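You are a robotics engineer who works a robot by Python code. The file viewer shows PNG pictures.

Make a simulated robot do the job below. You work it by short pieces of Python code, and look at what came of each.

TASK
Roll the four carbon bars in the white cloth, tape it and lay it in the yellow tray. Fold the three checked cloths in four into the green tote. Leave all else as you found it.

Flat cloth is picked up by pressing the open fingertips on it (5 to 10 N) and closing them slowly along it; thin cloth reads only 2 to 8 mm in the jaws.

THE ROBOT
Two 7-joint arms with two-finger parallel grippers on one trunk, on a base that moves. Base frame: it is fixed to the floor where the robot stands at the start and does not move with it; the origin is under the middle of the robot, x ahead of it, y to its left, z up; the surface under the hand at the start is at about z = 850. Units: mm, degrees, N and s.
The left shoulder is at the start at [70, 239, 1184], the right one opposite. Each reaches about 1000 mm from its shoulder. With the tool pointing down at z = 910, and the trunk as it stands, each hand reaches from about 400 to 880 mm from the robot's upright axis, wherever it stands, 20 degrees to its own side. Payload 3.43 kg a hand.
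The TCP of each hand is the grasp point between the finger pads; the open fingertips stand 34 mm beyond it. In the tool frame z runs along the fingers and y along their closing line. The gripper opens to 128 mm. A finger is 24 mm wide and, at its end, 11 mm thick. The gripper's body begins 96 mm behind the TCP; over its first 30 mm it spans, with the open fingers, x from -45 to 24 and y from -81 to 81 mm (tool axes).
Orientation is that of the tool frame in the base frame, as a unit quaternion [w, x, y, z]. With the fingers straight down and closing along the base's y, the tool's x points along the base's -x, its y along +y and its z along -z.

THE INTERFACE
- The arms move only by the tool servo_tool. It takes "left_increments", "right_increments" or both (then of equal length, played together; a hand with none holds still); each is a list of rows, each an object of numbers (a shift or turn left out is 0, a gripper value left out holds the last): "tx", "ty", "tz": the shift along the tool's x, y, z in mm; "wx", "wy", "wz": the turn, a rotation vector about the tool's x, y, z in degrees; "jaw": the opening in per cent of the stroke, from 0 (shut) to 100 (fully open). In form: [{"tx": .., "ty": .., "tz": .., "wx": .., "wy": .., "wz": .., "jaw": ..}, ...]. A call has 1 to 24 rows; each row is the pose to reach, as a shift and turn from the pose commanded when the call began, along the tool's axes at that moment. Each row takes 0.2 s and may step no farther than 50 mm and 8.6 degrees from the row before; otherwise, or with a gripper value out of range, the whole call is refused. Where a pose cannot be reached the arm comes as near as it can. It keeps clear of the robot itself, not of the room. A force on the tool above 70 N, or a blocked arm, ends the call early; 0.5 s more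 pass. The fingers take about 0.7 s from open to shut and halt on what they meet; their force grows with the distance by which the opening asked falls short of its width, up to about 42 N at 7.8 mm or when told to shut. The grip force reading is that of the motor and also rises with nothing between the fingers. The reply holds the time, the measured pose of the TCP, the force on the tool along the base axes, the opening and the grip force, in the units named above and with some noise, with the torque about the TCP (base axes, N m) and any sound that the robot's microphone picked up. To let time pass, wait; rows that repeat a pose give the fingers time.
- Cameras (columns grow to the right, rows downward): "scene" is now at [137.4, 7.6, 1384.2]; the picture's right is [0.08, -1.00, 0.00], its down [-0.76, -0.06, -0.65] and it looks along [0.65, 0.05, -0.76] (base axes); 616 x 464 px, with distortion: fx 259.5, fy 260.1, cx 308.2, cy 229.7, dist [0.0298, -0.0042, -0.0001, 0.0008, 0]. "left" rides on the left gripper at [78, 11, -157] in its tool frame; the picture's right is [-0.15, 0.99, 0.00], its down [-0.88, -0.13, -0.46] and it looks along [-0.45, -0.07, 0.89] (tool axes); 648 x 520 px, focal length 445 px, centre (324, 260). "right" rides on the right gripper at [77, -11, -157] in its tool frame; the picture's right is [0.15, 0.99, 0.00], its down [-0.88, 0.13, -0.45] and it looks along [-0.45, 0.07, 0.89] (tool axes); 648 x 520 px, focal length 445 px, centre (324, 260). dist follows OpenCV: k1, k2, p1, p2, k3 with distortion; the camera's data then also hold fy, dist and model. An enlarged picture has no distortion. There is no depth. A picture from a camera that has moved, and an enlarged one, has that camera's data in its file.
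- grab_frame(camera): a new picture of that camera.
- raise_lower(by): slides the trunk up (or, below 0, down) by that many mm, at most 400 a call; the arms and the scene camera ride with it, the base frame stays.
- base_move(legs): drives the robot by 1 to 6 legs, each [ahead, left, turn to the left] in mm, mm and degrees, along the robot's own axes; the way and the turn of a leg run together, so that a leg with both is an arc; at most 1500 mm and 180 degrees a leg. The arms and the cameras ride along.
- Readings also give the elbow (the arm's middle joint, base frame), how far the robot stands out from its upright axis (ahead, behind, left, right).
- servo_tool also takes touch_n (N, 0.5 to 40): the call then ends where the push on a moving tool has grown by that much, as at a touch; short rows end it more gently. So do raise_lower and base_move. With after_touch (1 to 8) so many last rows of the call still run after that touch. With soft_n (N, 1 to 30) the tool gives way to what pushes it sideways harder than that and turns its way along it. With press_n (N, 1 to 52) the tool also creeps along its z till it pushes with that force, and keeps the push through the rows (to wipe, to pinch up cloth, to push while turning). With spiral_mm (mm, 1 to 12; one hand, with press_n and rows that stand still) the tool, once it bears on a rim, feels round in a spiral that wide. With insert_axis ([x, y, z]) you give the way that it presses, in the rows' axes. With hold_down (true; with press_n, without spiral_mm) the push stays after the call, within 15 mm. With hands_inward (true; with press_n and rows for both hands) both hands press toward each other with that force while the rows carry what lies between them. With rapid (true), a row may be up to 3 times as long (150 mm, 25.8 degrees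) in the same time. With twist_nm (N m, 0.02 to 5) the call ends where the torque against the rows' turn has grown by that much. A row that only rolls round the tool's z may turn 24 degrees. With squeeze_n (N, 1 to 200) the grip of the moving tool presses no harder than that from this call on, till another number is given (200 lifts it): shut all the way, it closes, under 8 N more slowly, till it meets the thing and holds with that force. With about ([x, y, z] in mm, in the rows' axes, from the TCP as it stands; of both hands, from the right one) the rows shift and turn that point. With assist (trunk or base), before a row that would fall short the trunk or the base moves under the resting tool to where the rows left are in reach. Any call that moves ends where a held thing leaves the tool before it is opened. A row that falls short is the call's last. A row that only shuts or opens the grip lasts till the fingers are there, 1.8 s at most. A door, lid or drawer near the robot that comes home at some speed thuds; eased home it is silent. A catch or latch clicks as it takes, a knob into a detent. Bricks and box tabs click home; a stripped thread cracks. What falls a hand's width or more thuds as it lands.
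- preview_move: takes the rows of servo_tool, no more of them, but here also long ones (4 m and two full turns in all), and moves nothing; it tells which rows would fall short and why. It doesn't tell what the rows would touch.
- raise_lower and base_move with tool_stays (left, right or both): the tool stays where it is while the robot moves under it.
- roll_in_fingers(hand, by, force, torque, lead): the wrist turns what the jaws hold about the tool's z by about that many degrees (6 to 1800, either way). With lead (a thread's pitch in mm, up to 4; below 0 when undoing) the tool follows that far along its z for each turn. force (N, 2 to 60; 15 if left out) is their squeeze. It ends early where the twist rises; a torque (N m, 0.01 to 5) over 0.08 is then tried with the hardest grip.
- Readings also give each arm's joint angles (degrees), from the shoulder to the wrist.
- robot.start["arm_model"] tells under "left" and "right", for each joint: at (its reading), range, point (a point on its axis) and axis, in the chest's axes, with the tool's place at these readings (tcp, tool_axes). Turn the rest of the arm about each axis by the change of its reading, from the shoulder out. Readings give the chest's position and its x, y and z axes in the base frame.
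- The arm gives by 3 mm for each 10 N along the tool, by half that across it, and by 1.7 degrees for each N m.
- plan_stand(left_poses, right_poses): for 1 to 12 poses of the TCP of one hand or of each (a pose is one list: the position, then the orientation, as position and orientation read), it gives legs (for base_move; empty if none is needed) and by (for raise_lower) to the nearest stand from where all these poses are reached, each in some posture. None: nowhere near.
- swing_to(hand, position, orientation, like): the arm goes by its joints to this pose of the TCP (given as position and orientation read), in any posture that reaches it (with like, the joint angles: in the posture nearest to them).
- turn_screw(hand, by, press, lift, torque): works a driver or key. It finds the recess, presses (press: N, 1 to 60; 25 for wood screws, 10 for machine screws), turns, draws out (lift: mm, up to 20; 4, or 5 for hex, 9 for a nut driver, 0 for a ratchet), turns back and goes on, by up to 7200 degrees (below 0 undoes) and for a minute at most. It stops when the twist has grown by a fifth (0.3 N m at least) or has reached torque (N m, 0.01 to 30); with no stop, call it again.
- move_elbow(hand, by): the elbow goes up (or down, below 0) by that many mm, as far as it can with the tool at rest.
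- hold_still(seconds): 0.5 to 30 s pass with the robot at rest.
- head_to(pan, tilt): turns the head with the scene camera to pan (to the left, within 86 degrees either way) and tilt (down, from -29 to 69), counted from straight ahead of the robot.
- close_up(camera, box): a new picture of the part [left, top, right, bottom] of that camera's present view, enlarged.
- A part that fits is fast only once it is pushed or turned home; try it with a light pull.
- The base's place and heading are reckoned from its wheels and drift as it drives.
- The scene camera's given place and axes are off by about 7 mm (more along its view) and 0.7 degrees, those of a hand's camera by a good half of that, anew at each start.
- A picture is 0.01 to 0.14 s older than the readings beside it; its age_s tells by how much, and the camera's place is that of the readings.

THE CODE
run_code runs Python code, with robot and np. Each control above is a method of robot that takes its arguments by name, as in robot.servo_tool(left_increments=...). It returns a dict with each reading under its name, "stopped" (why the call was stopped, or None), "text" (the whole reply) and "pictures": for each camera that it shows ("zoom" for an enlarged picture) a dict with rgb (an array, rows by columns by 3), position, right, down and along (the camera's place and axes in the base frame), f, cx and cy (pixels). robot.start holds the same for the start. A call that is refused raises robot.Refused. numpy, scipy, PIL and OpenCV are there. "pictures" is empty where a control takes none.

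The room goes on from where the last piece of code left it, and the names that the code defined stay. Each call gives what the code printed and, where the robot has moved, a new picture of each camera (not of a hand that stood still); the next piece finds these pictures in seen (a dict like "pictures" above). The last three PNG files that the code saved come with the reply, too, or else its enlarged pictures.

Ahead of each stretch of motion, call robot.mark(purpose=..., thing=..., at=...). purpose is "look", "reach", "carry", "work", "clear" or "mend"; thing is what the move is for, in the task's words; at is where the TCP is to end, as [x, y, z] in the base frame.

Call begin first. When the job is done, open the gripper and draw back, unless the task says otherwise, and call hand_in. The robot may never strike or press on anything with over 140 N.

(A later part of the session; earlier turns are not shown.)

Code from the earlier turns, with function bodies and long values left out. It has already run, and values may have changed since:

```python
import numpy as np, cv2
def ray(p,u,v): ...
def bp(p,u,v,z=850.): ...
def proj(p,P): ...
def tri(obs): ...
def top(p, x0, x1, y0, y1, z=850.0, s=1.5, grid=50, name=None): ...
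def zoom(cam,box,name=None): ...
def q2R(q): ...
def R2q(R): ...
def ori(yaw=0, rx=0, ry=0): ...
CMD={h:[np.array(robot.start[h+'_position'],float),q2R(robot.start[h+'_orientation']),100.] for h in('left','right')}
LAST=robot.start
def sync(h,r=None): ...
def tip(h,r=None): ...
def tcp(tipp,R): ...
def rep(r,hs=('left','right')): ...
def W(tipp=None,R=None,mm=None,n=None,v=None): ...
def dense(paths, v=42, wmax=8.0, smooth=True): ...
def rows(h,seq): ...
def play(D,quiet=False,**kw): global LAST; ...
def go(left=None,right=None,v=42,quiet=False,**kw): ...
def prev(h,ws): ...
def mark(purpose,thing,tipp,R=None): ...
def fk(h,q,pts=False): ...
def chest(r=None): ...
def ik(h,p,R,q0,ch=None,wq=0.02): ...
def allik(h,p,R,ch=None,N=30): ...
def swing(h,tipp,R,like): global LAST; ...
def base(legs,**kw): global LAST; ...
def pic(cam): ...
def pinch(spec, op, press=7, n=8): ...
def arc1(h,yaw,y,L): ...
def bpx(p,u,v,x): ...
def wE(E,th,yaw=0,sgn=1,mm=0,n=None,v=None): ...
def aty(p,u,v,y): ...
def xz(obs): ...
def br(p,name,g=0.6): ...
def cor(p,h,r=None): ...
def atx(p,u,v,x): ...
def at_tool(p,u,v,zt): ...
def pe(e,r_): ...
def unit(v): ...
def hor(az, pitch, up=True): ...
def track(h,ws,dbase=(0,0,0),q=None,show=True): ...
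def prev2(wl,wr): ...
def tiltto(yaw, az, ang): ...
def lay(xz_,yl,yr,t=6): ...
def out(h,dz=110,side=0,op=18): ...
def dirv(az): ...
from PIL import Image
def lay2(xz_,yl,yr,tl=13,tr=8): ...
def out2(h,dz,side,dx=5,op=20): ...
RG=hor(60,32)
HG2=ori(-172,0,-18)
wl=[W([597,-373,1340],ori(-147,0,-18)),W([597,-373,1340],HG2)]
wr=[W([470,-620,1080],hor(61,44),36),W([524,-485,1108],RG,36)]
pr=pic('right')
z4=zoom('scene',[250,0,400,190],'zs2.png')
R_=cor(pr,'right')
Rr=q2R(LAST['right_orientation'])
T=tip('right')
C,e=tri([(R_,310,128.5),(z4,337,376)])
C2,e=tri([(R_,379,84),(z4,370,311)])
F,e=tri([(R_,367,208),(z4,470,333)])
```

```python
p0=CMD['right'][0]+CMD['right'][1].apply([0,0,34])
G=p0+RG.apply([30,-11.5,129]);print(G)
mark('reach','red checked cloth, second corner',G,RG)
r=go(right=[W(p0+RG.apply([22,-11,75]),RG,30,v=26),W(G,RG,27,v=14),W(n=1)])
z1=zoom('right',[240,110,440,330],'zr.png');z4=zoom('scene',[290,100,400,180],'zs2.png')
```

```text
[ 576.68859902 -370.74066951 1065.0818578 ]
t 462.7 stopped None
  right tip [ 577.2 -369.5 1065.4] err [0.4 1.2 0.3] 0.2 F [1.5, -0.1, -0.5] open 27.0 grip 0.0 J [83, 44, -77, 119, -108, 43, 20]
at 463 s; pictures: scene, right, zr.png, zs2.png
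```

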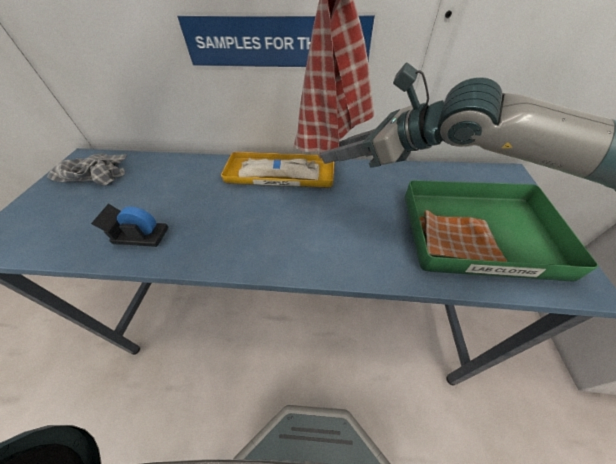

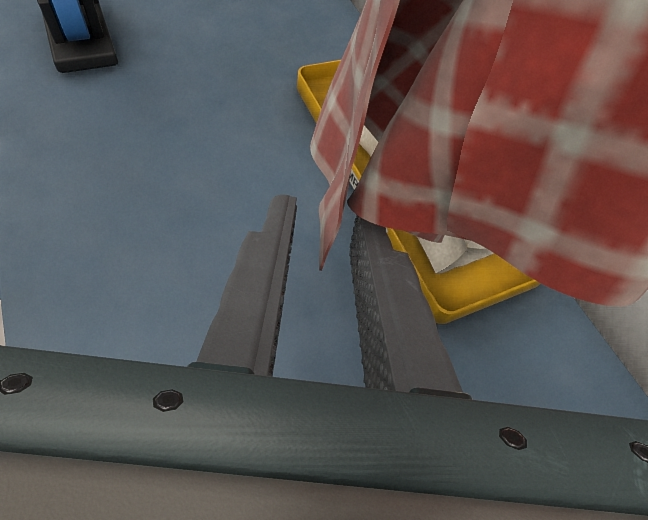

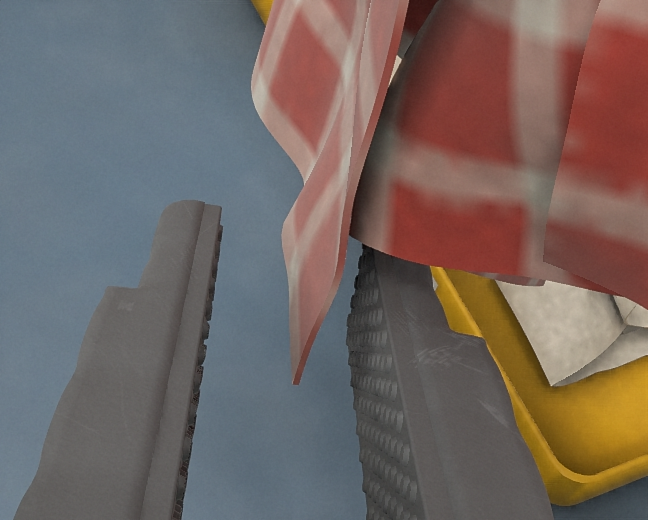

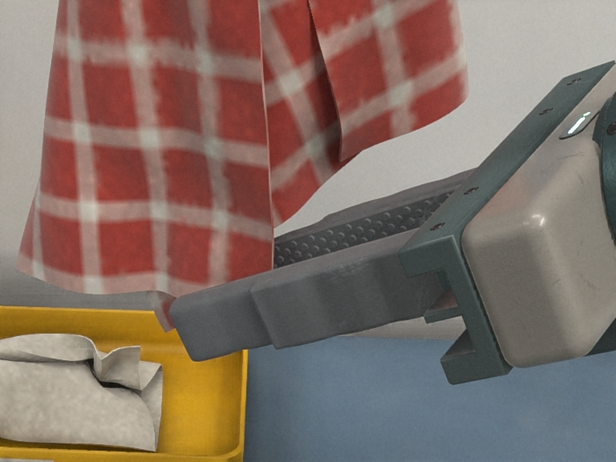

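```python
G2=G+RG.apply([1.5,-0.5,0])
r=go(right=[W(G2,RG,14,n=1),W(G2,RG,0,n=1),W(n=3)])
z1=zoom('right',[240,110,440,330],'zr.png');z4=zoom('scene',[290,100,400,180],'zs2.png')
print(np.linalg.norm(tip('left')-tip('right')))
```

```text
t 465.3 stopped None
  right tip [ 577.3 -369.2 1066.9] err [0.6 0.6 0.4] 0.3 F [0.1, -0.4, -0.5] open 1.9 grip 42.2 J [83, 44, -77, 118, -108, 43, 20]
273.78929168067054
at 466 s; pictures: scene, right, zr.png, zs2.png
```

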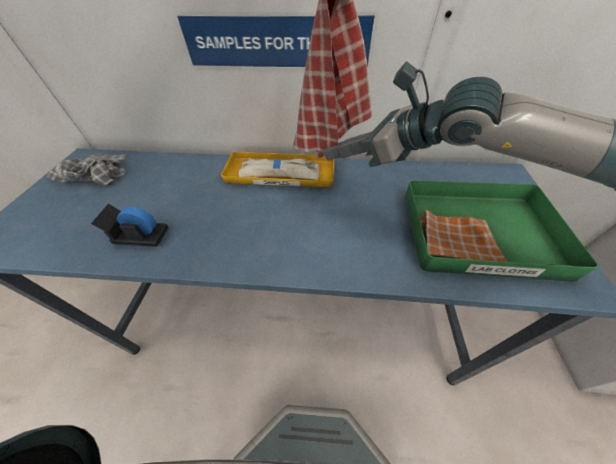

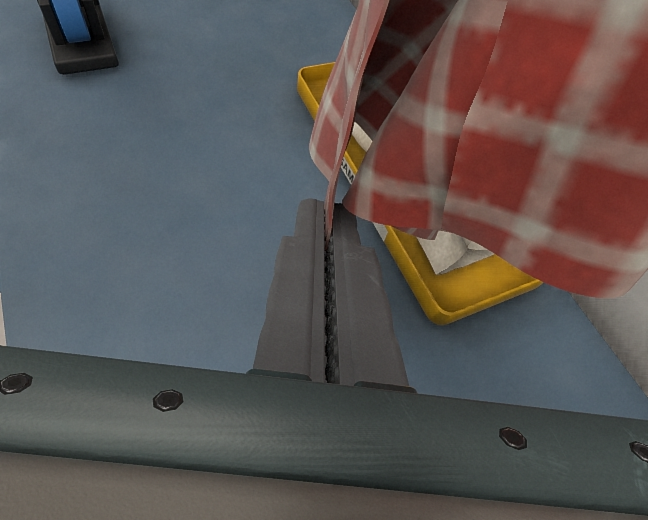

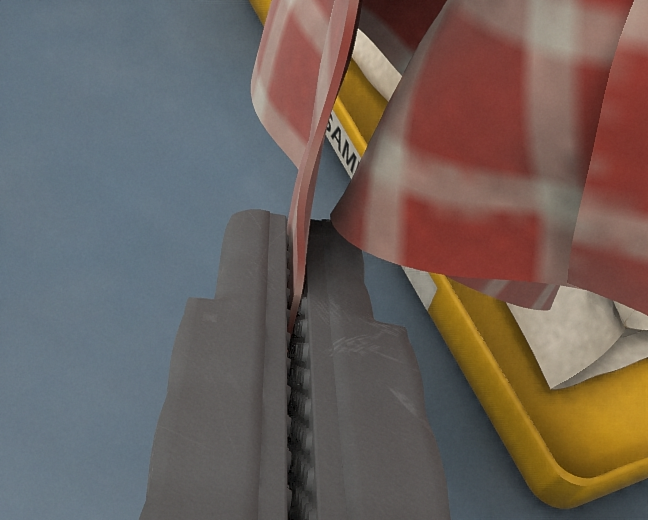

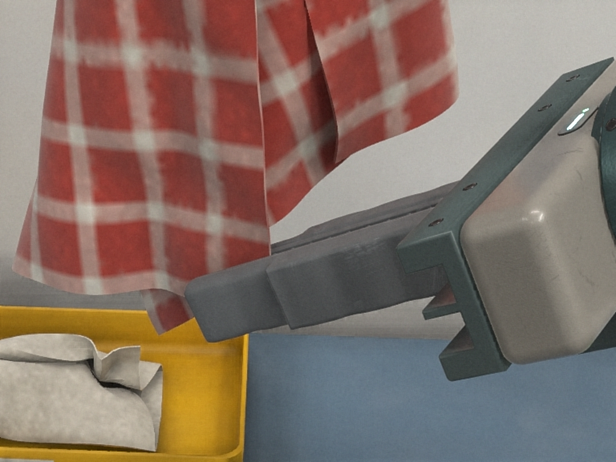

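```python
wl=[W([612,-392,1330],ori(-130,0,-18)),W([650,-425,1275],ori(-68,0,-17)),W([680,-462,1160],ori(0,0,-15))]
wr=[W([510,-400,1085],hor(45,46)),W([425,-430,1132],hor(22,66)),W([400,-462,1160],hor(2,84))]
if prev2(wl,wr):
    mark('work','red checked cloth, spread its edge',wr[-1]['p'],wr[-1]['R'])
    r=go(left=wl,right=wr,v=30)
z4=zoom('scene',[290,50,490,290],'zs2.png')
```

```text
every row is in reach
t 471.3 stopped None
  left tip [ 680.  -461.5 1160.1] err [-0.   0.6  0.2] 0.2 F [-0.2, 0.4, 0.0] open 2.2 grip 42.5 J [116, -6, -103, 49, 108, -87, 54]
  right tip [ 399.8 -460.9 1160.7] err [-0.1  1.1  0.7] 0.1 F [0.0, 0.2, 0.7] open 1.9 grip 41.9 J [114, 30, -78, 118, -66, 100, 90]
at 472 s; pictures: scene, right, left, zs2.png
```

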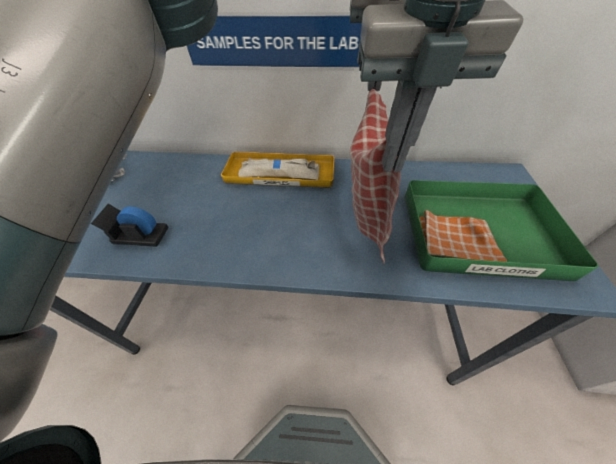

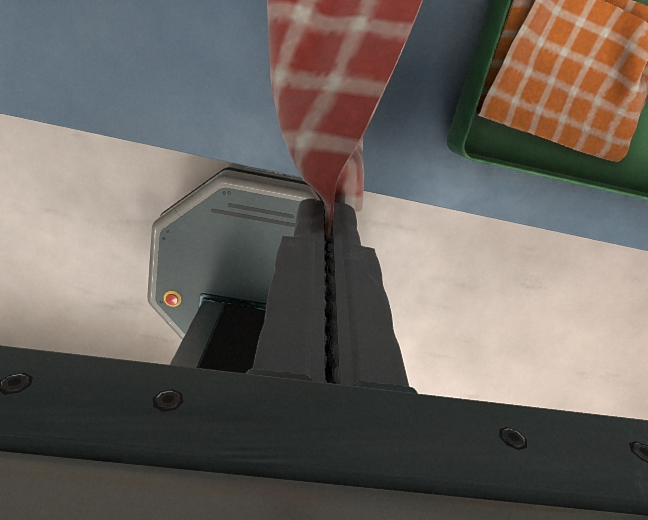

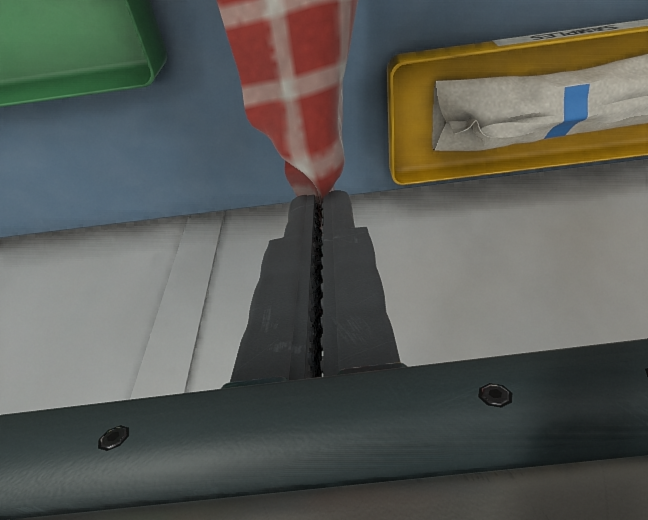

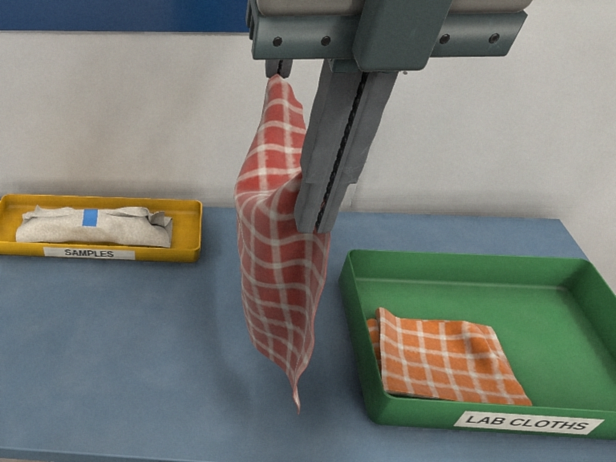

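```python
path=[(-470,1125),(-464,1088),(-412,1043),(-322,992),(-200,945)]
tl=[-16,-15,-13,-11,-10]
wl=[W([685,y,z],ori(0,0,t)) for (y,z),t in zip(path,tl)]
wr=[W([391,y,z],hor(0,p)) for (y,z),p in zip(path,[85,86,88,90,90])]
if prev2(wl,wr):
    mark('work','red checked cloth, lay it flat',wr[-1]['p'],wr[-1]['R'])
    r=go(left=wl,right=wr,v=26)
pr=pic('right');pl=pic('left');ps=pic('scene')
z3=zoom('scene',[210,150,390,300],'zs.png')
```

```text
every row is in reach
t 478.5 stopped None
  left tip [ 685.4 -199.6  944.6] err [ 0.5  0.4 -0.4] 0.2 F [-0.5, 0.9, 0.9] open 2.2 grip 42.0 J [106, 25, -114, 80, 99, -69, 52]
  right tip [ 391.1 -198.3  945. ] err [0.  1.8 0. ] 0.3 F [-0.5, -0.9, 0.6] open 1.9 grip 42.3 J [96, -5, -92, 98, -85, 87, 103]
at 479 s; pictures: scene, right, left, zs.png
```

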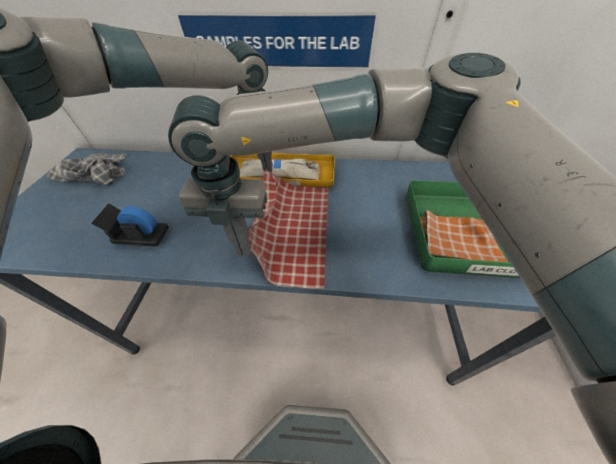

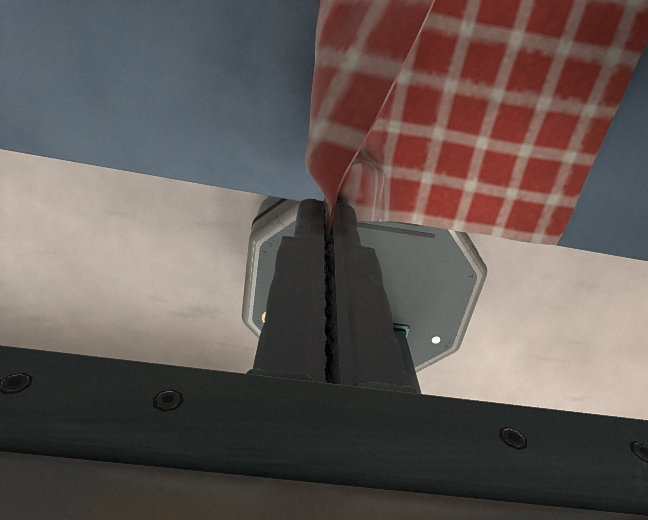

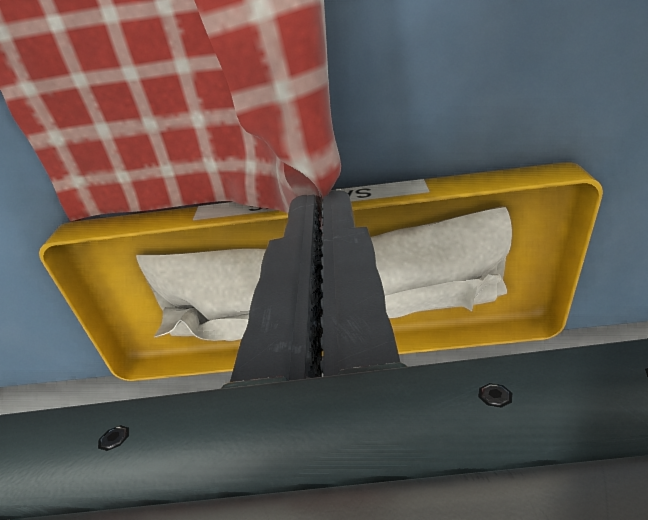

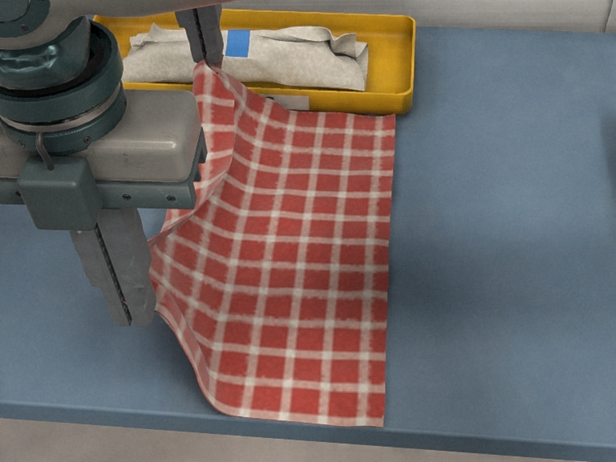

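```python
print('near free',bp(cor(pr,'right'),556,246,851),bp(z3,383,426,851))
print('far free',bp(cor(pl,'left'),70,220,851),bp(z3,396,115,851),'mid',bp(cor(pl,'left'),1,95,851),bp(cor(pr,'right'),646,40,851))
print('tray',bp(cor(pl,'left'),60,243,878),bp(cor(pl,'left'),250,218,878))
```

```text
near free [ 362.9564966  -370.95564528  851.        ] [ 360.19323849 -371.61515176  851.        ]
far free [ 715.60494694 -379.04854739  851.        ] [ 711.89564409 -374.19111932  851.        ] mid [ 629.78052342 -377.59085046  851.        ] [ 495.7638344  -372.14313781  851.        ]
tray [ 717.19131688 -374.41400488  878.        ] [ 718.20651552 -248.62732253  878.        ]
at 479 s; pictures: none, as the robot has not moved
```

```python
wl=[W([688,-243,941],ori(0,0,-10)),W([693,-302,906],ori(0,0,-10)),W([696,-346,862],ori(0,0,-10),v=16)]
wr=[W([389,-248,942],tiltto(-174,110,14)),W([386,-308,912],tiltto(-167,110,31)),W([384,-353,868],tiltto(-160,110,45),v=16)]
if prev2(wl,wr):
    mark('work','red checked cloth, first fold',wr[-1]['p'],wr[-1]['R'])
    r=go(left=wl,right=wr,v=22)
pr=pic('right');pl=pic('left');ps=pic('scene')
z3=zoom('scene',[230,160,390,300],'zs.png')
```

```text
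every row is in reach
t 481.6 stopped None
  left tip [ 696.6 -347.1  862.2] err [ 0.5 -1.1  0.2] 0.2 F [0.0, 0.5, 0.5] open 2.2 grip 41.8 J [97, 7, -115, 66, 97, -66, 59]
  right tip [ 383.9 -352.8  868.2] err [-0.3  0.1  0.2] 0.3 F [0.6, -0.2, 0.7] open 1.9 grip 41.6 J [66, 39, -80, 117, -81, 57, 47]
at 482 s; pictures: scene, right, left, zs.png
```

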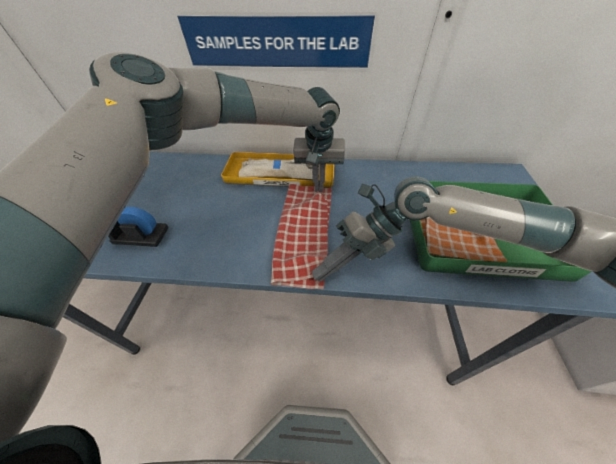

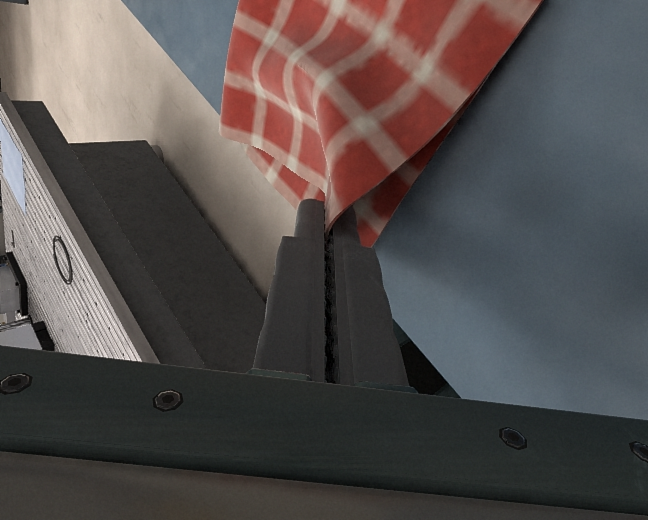

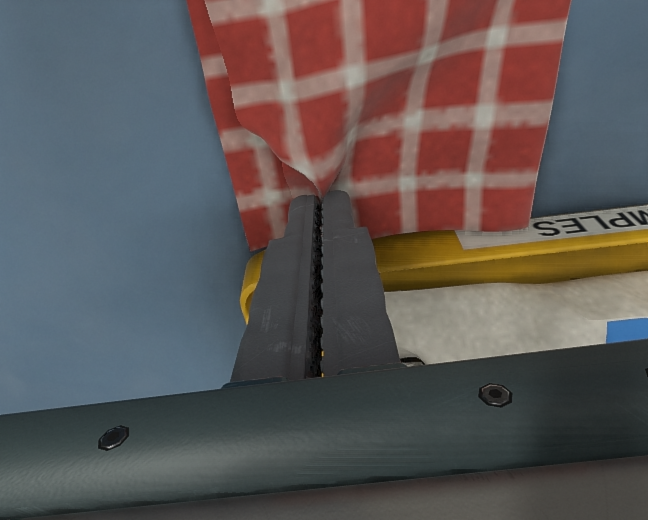

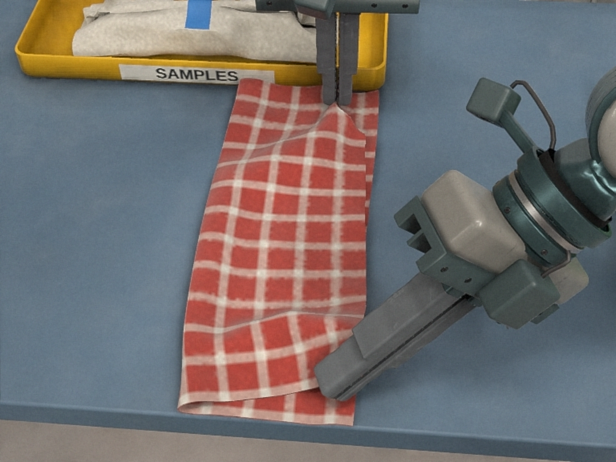

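```python
wl=[W([697,-341,866],n=2),W([697,-336,861],n=2)]
wr=[W([378,-347,872],n=2),W([376,-342,867],n=2)]
mark('work','red checked cloth, first fold',wr[-1]['p'],CMD['right'][1])
r=go(left=wl,right=wr,v=22)
z3=zoom('scene',[230,160,390,300],'zs.png')
```

```text
t 483.7 stopped None
  left tip [ 697.5 -337.1  860.7] err [ 0.4 -1.1 -0.3] 0.2 F [-0.7, 0.2, 0.2] open 2.2 grip 41.9 J [97, 8, -115, 67, 97, -65, 58]
  right tip [ 375.9 -341.   867.6] err [-0.2  0.9  0.6] 0.2 F [0.7, -0.8, -0.5] open 1.9 grip 42.3 J [66, 38, -80, 118, -83, 57, 50]
at 484 s; pictures: scene, right, left, zs.png
```

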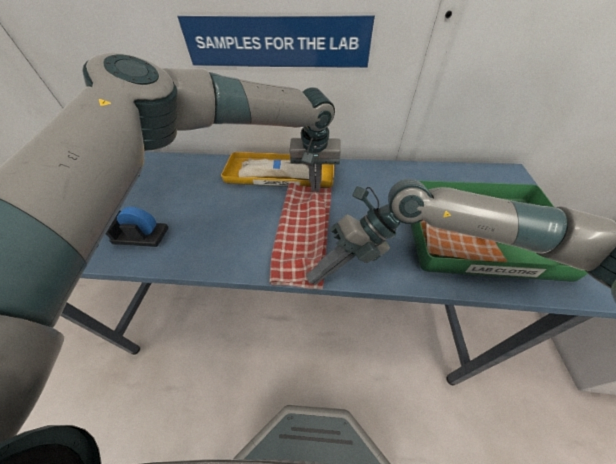

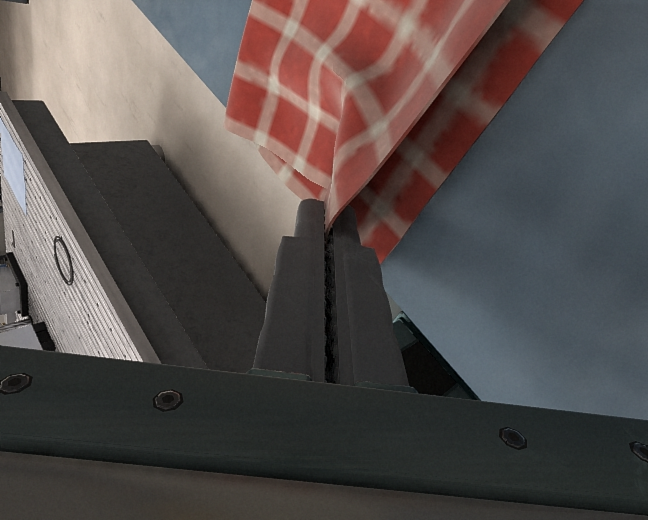

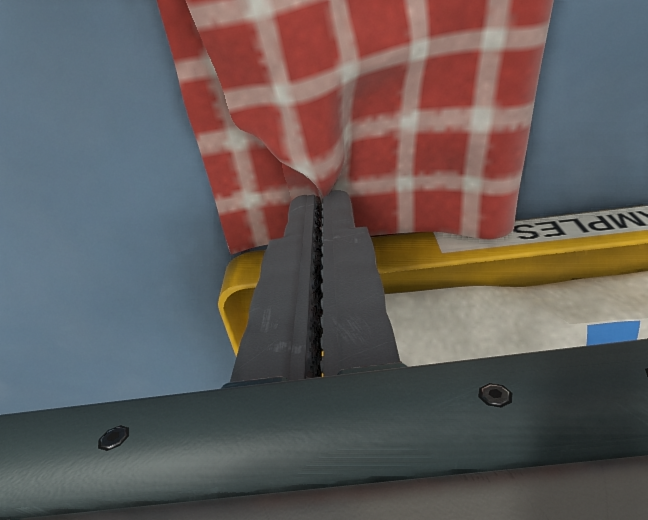

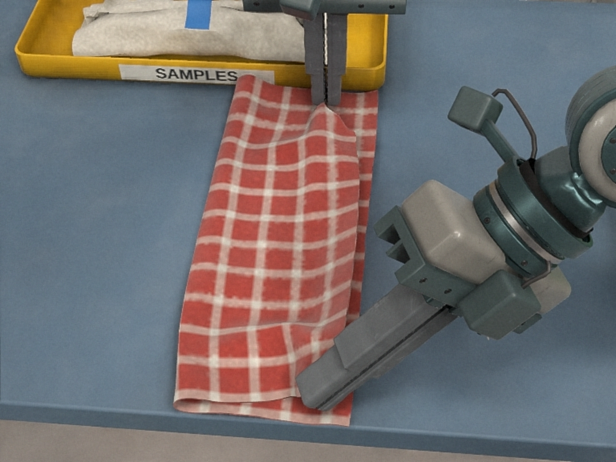

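```python
Rr=CMD['right'][1];pR=CMD['right'][0]+Rr.apply([0,0,34]);zz=Rr.apply([0,0,1])
wr=[W(pR,Rr,16,n=3),W(pR-zz*40+[0,0,3],Rr,18,v=14),W([455,-405,930],tiltto(-128,100,26),40),W([538,-392,935],ori(-90,9,0),60)]
wl=[W([697,-343,859],None,24,n=3),W([693,-342,897],None,26,v=14),W([630,-275,935],ori(-45,-6,-5),44),W([540,-222,935],ori(-90,-13,0),60)]
mark('reach','red checked cloth, middle of the strip',wr[-1]['p'],wr[-1]['R'])
r=go(left=wl,right=wr,v=30)
pr=pic('right');pl=pic('left');ps=pic('scene')
z3=zoom('scene',[230,160,390,300])
a=top(cor(pr,'right'),340,740,-410,-200,z=853,s=3,grid=20)
b=top(cor(pl,'left'),340,740,-410,-200,z=856,s=3,grid=20)
c=top(z3,340,740,-410,-200,z=854,s=3,grid=20)
Image.fromarray(np.hstack([a,b,c])).save('abc.png')
```

```text
t 488.5 stopped None
  left tip [ 541.  -221.3  934.2] err [ 0.9  0.9 -0.8] 0.3 F [-0.3, 1.3, 1.0] open 60.3 grip 0.0 J [101, 39, -105, 104, 103, -69, -28]
  right tip [ 537.8 -389.7  935.3] err [-0.2  2.3  0.3] 0.2 F [0.4, -0.6, -0.1] open 59.9 grip 0.0 J [88, 24, -85, 98, -89, 86, -16]
at 489 s; pictures: scene, right, left, abc.png
```

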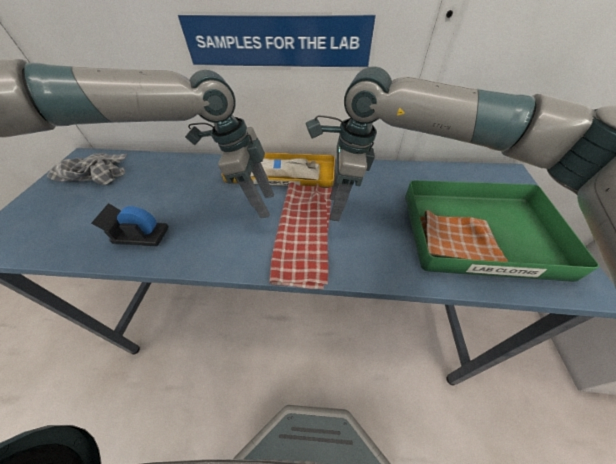

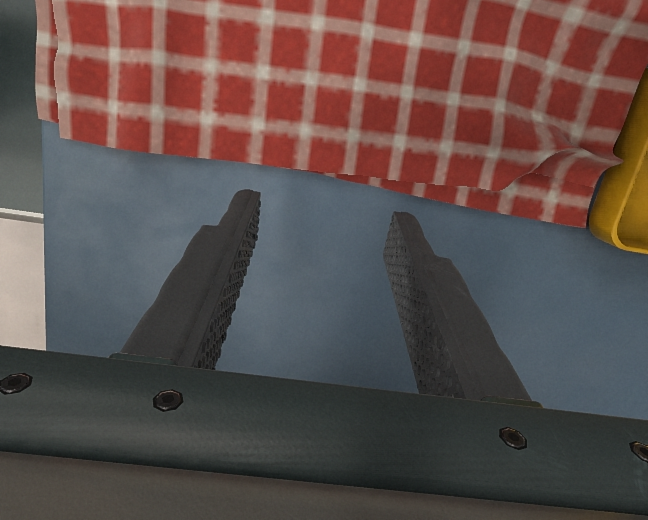

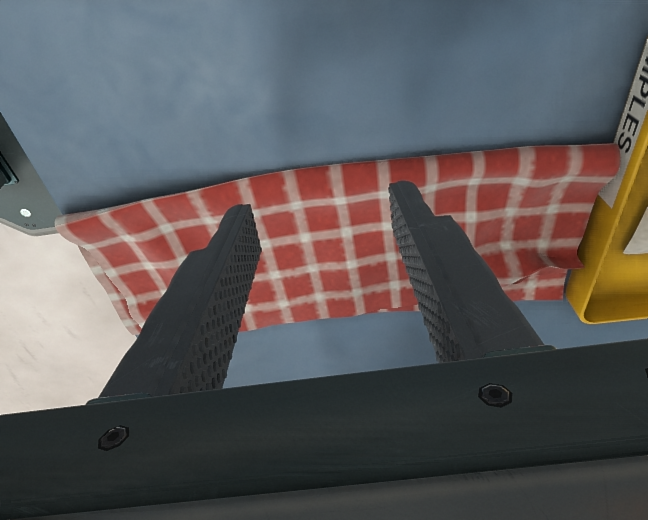

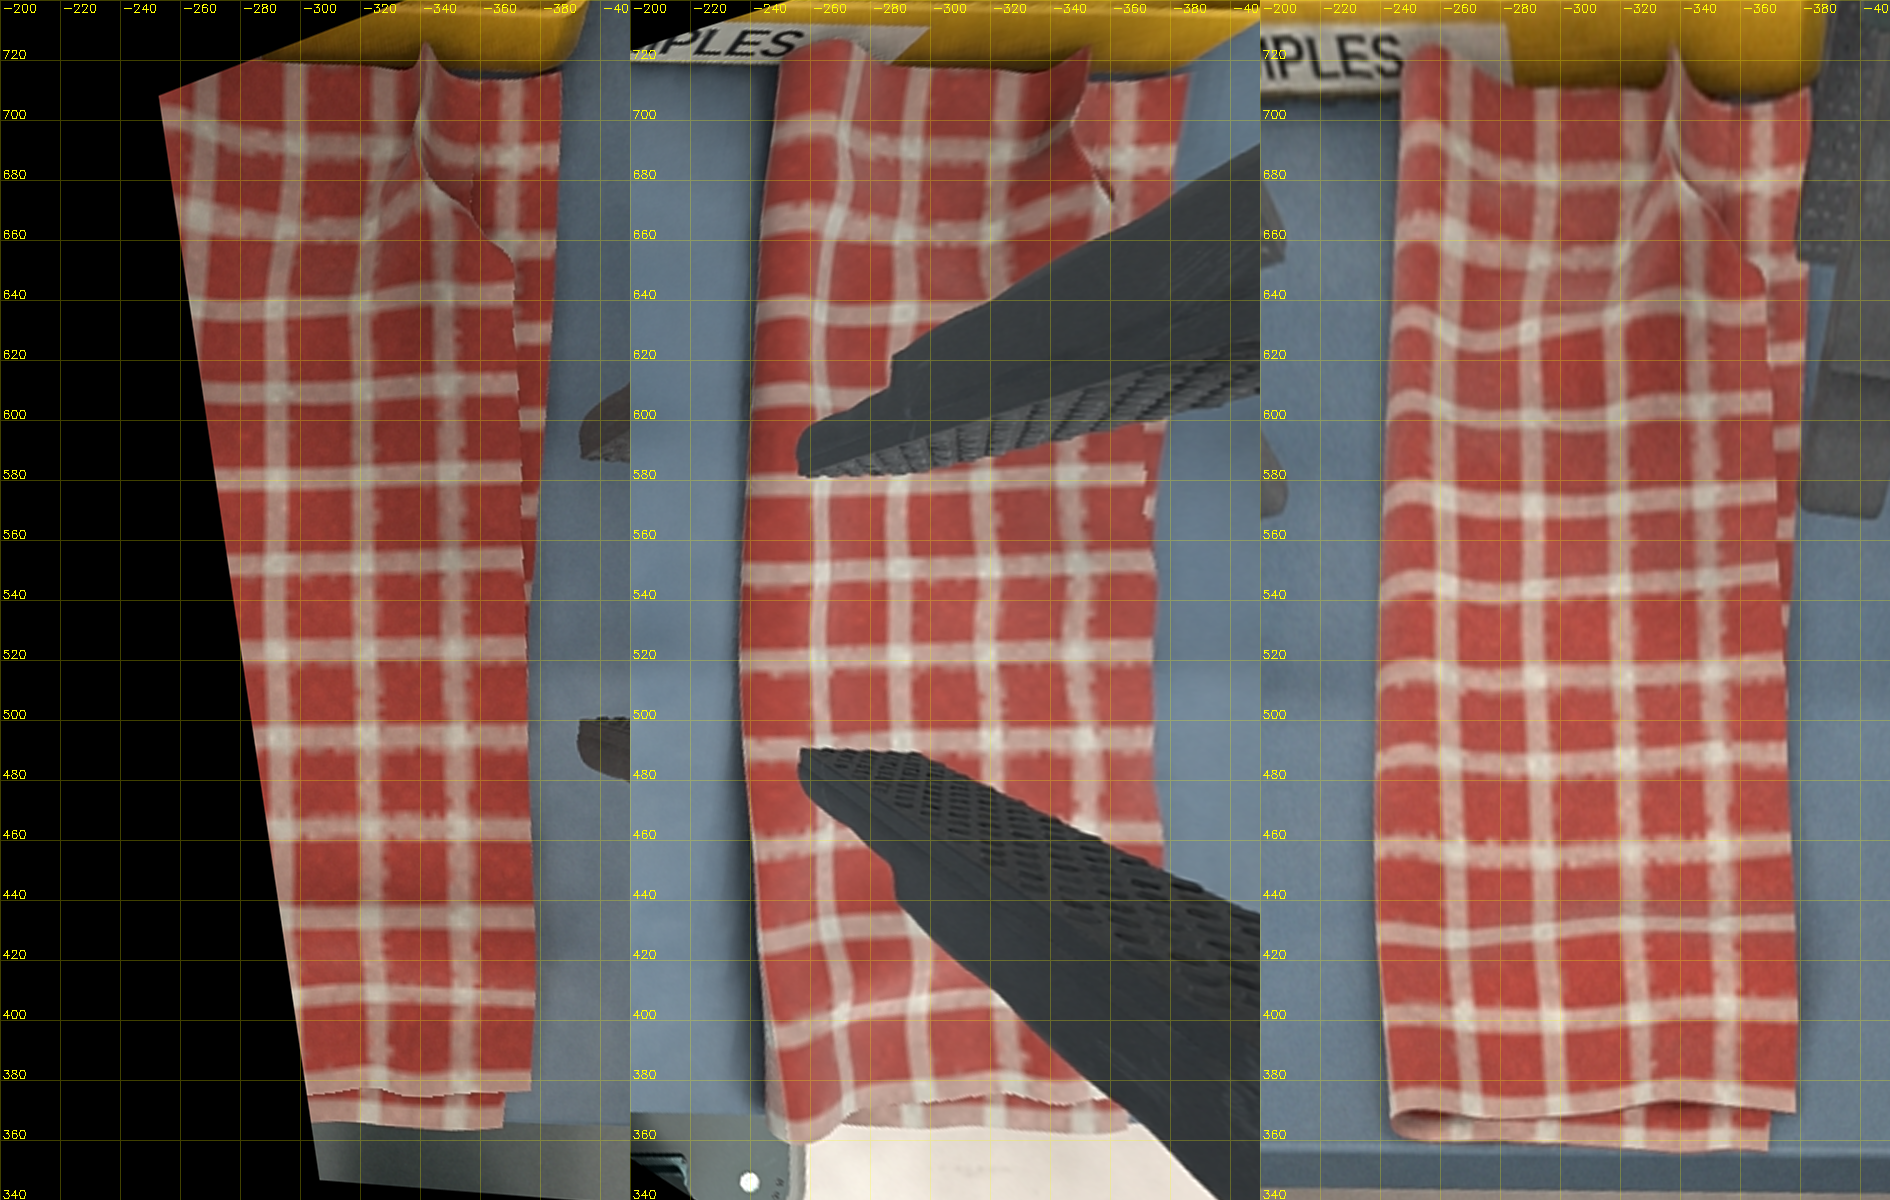

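```python
O0=ori(-90,0,0)
mark('reach','red checked cloth, middle of the strip',[541,-359,855],ori(-90,8,0))
r=go(left=[W([540,-228,905],ori(-90,-14,0)),None],right=[W([541,-374,875],O0),W([541,-372,855],O0,v=8)],v=24)
r=go(right=[W(n=1),W([541,-359,855],O0,n=3)],press_n=3)
sync('right')
z1=zoom('right',[170,100,500,340],'zr.png')
```

```text
t 490.9 stopped None
  left tip [ 540.8 -227.6  904.3] err [ 0.8  0.5 -0.7] 0.2 F [-0.8, 1.0, 0.5] open 60.3 grip 0.0 J [98, 39, -105, 104, 100, -66, -28]
  right tip [ 541.5 -372.2  855.5] err [ 0.4 -0.2  0.5] 0.2 F [0.2, -0.3, -0.2] open 59.9 grip 0.1 J [84, 16, -92, 92, -96, 87, -14]
t 492.3 stopped None
  right tip [ 540.6 -359.1  853.4] err [-0.4 -0.1 -1.6] 0.2 F [-0.6, -1.1, 4.2] open 59.9 grip 0.1 J [84, 14, -92, 91, -96, 87, -13]
at 492 s; pictures: scene, right, left, zr.png
```

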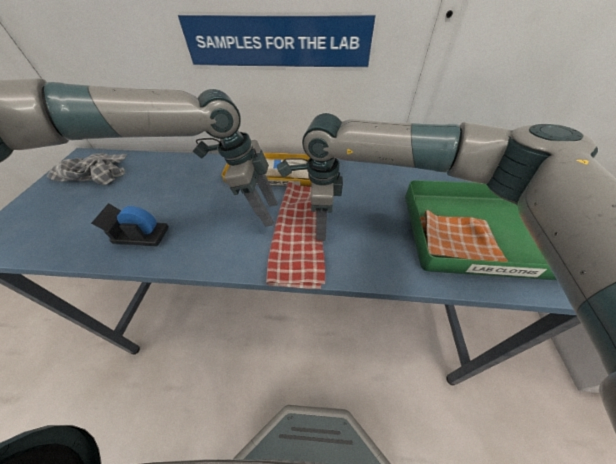

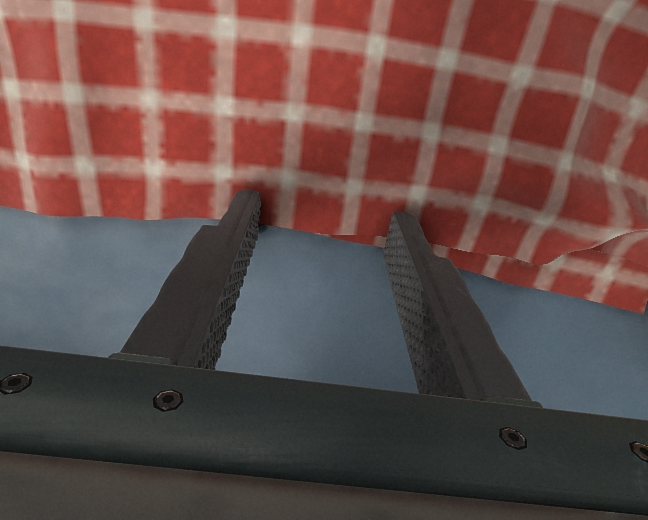

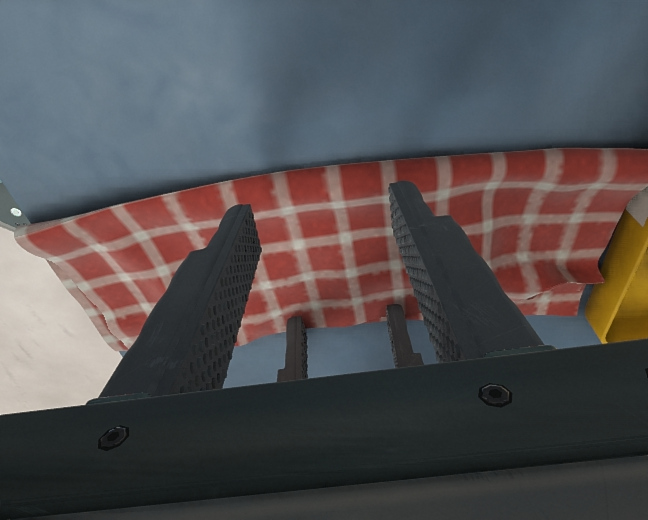

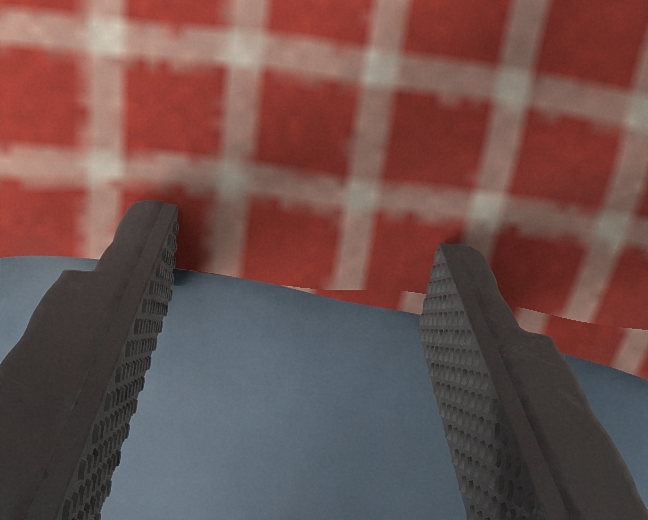

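```python
pl=pic('left');pr=pic('right');z3=zoom('scene',[230,160,390,300])
b=top(cor(pl,'left'),340,740,-410,-200,z=858,s=2.5,grid=20)
a=top(cor(pr,'right'),340,740,-410,-200,z=853,s=2.5,grid=20)
c=top(z3,340,740,-410,-200,z=854,s=2.5,grid=20)
Image.fromarray(np.hstack([a,b,c])).save('abc.png')
```

```text
at 492 s; pictures: abc.png
```

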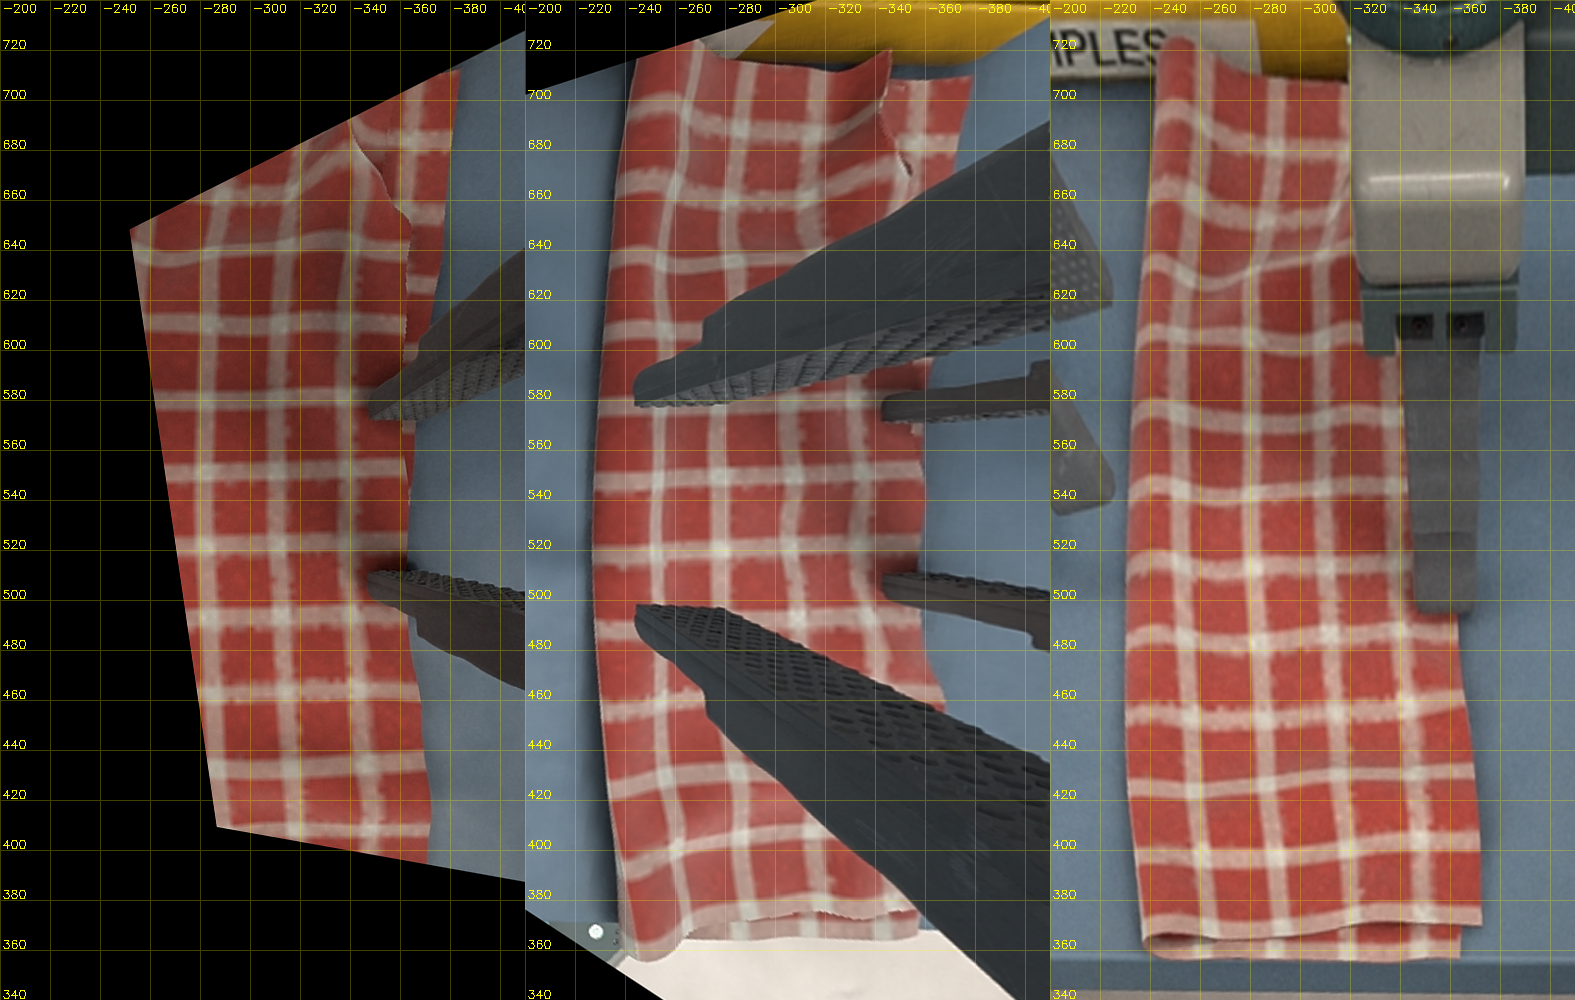

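```python
OL=ori(-90,-16,0)
PL=np.array([539,-247,857.5])
r=go(left=[W(PL+[0,5,18],OL,60,v=20),W(PL,OL,v=10)])
mark('reach','red checked cloth, pinch the middle',[541,-359,853],O0)
r=pinch({'left':[0,0,0],'right':[0,0,0]},60,press=8,n=7)
pr=pic('right');pl=pic('left');z3=zoom('scene',[230,130,390,300],'zs.png');z1=zoom('right',[230,120,430,340],'zr.png')
```

```text
t 493.6 stopped None
  left tip [ 539.4 -247.6  856.2] err [ 0.4 -0.5 -1.4] 0.3 F [-0.5, 0.9, 1.0] open 60.3 grip 0.1 J [93, 37, -106, 102, 96, -61, -27]
t 501.4 stopped None
  left tip [ 540.1 -249.1  855.3] err [ 1.1 -1.9 -2.3] 0.3 F [-1.3, 0.4, 7.9] open 3.3 grip 15.8 J [92, 37, -106, 102, 96, -61, -28]
  right tip [ 540.5 -357.8  853.2] err [-0.2  1.3 -0.2] 0.2 F [-0.2, 1.7, 7.7] open 8.5 grip 35.9 J [84, 14, -92, 91, -97, 86, -14]
at 501 s; pictures: scene, right, left, zs.png, zr.png
```

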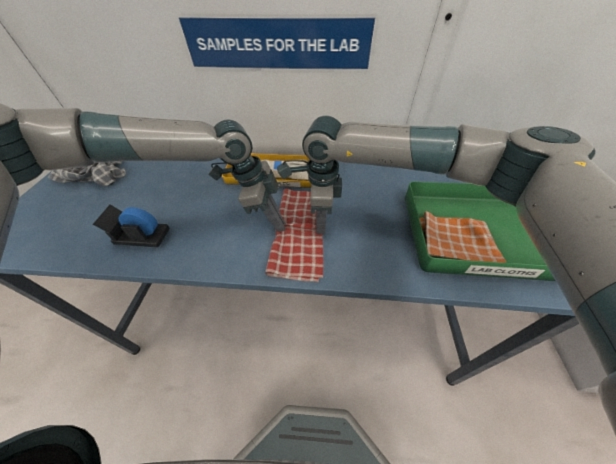

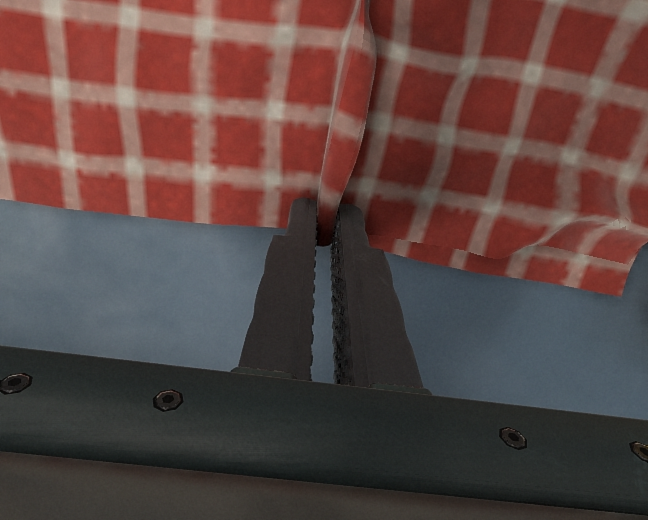

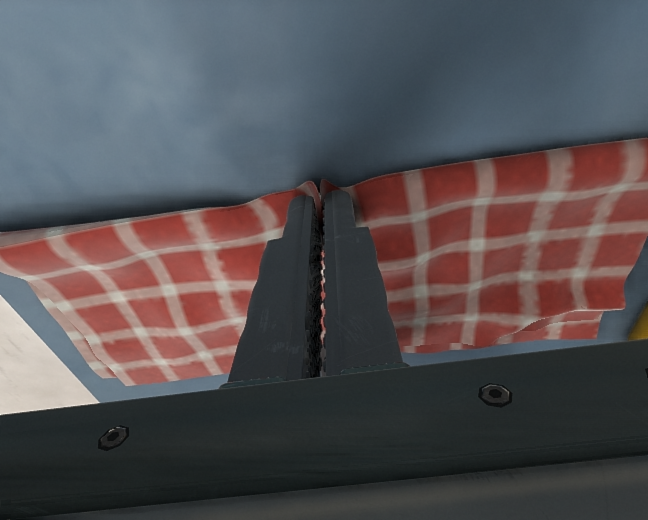

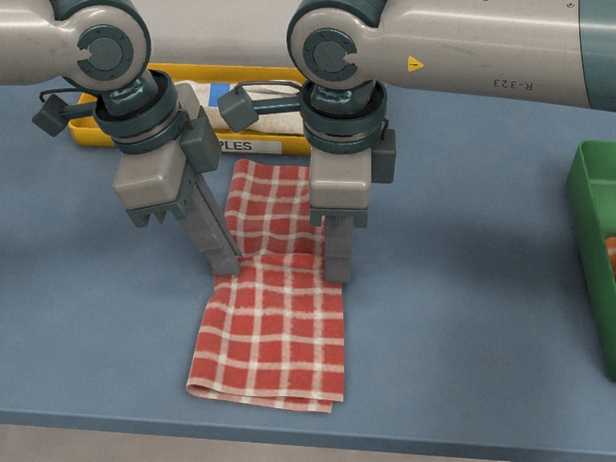

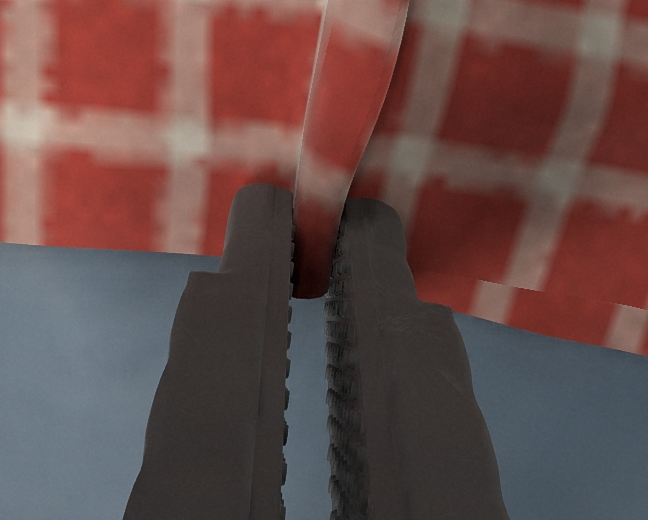

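```python
for h in CMD: CMD[h][2]=0
a=tip('left');b=tip('right')
OL2=ori(-90,-14,0);OR2=ori(-90,3,0)
wl=[W(a+[0,0,30],None,v=10),W([552,a[1]-20,1060],OL2,v=24)]
wr=[W(b+[0,0,32],None,v=10),W([552,b[1]-20,1060],OR2,v=24)]
mark('work','red checked cloth, second fold',wr[-1]['p'],OR2)
r=go(left=wl,right=wr)
z3=zoom('scene',[230,110,410,300],'zs.png')
```

```text
t 504.4 stopped None
  left tip [ 551.8 -270.4 1056.1] err [-0.1 -1.4 -3.9] 0.3 F [-0.7, 0.1, -0.1] open 3.3 grip 15.6 J [108, 33, -97, 97, 112, -78, -27]
  right tip [ 553.2 -378.2 1056.1] err [ 1.4 -0.3 -3.9] 0.4 F [0.5, 1.1, 0.5] open 8.1 grip 33.5 J [98, 17, -81, 88, -82, 99, -18]
at 505 s; pictures: scene, right, left, zs.png
```

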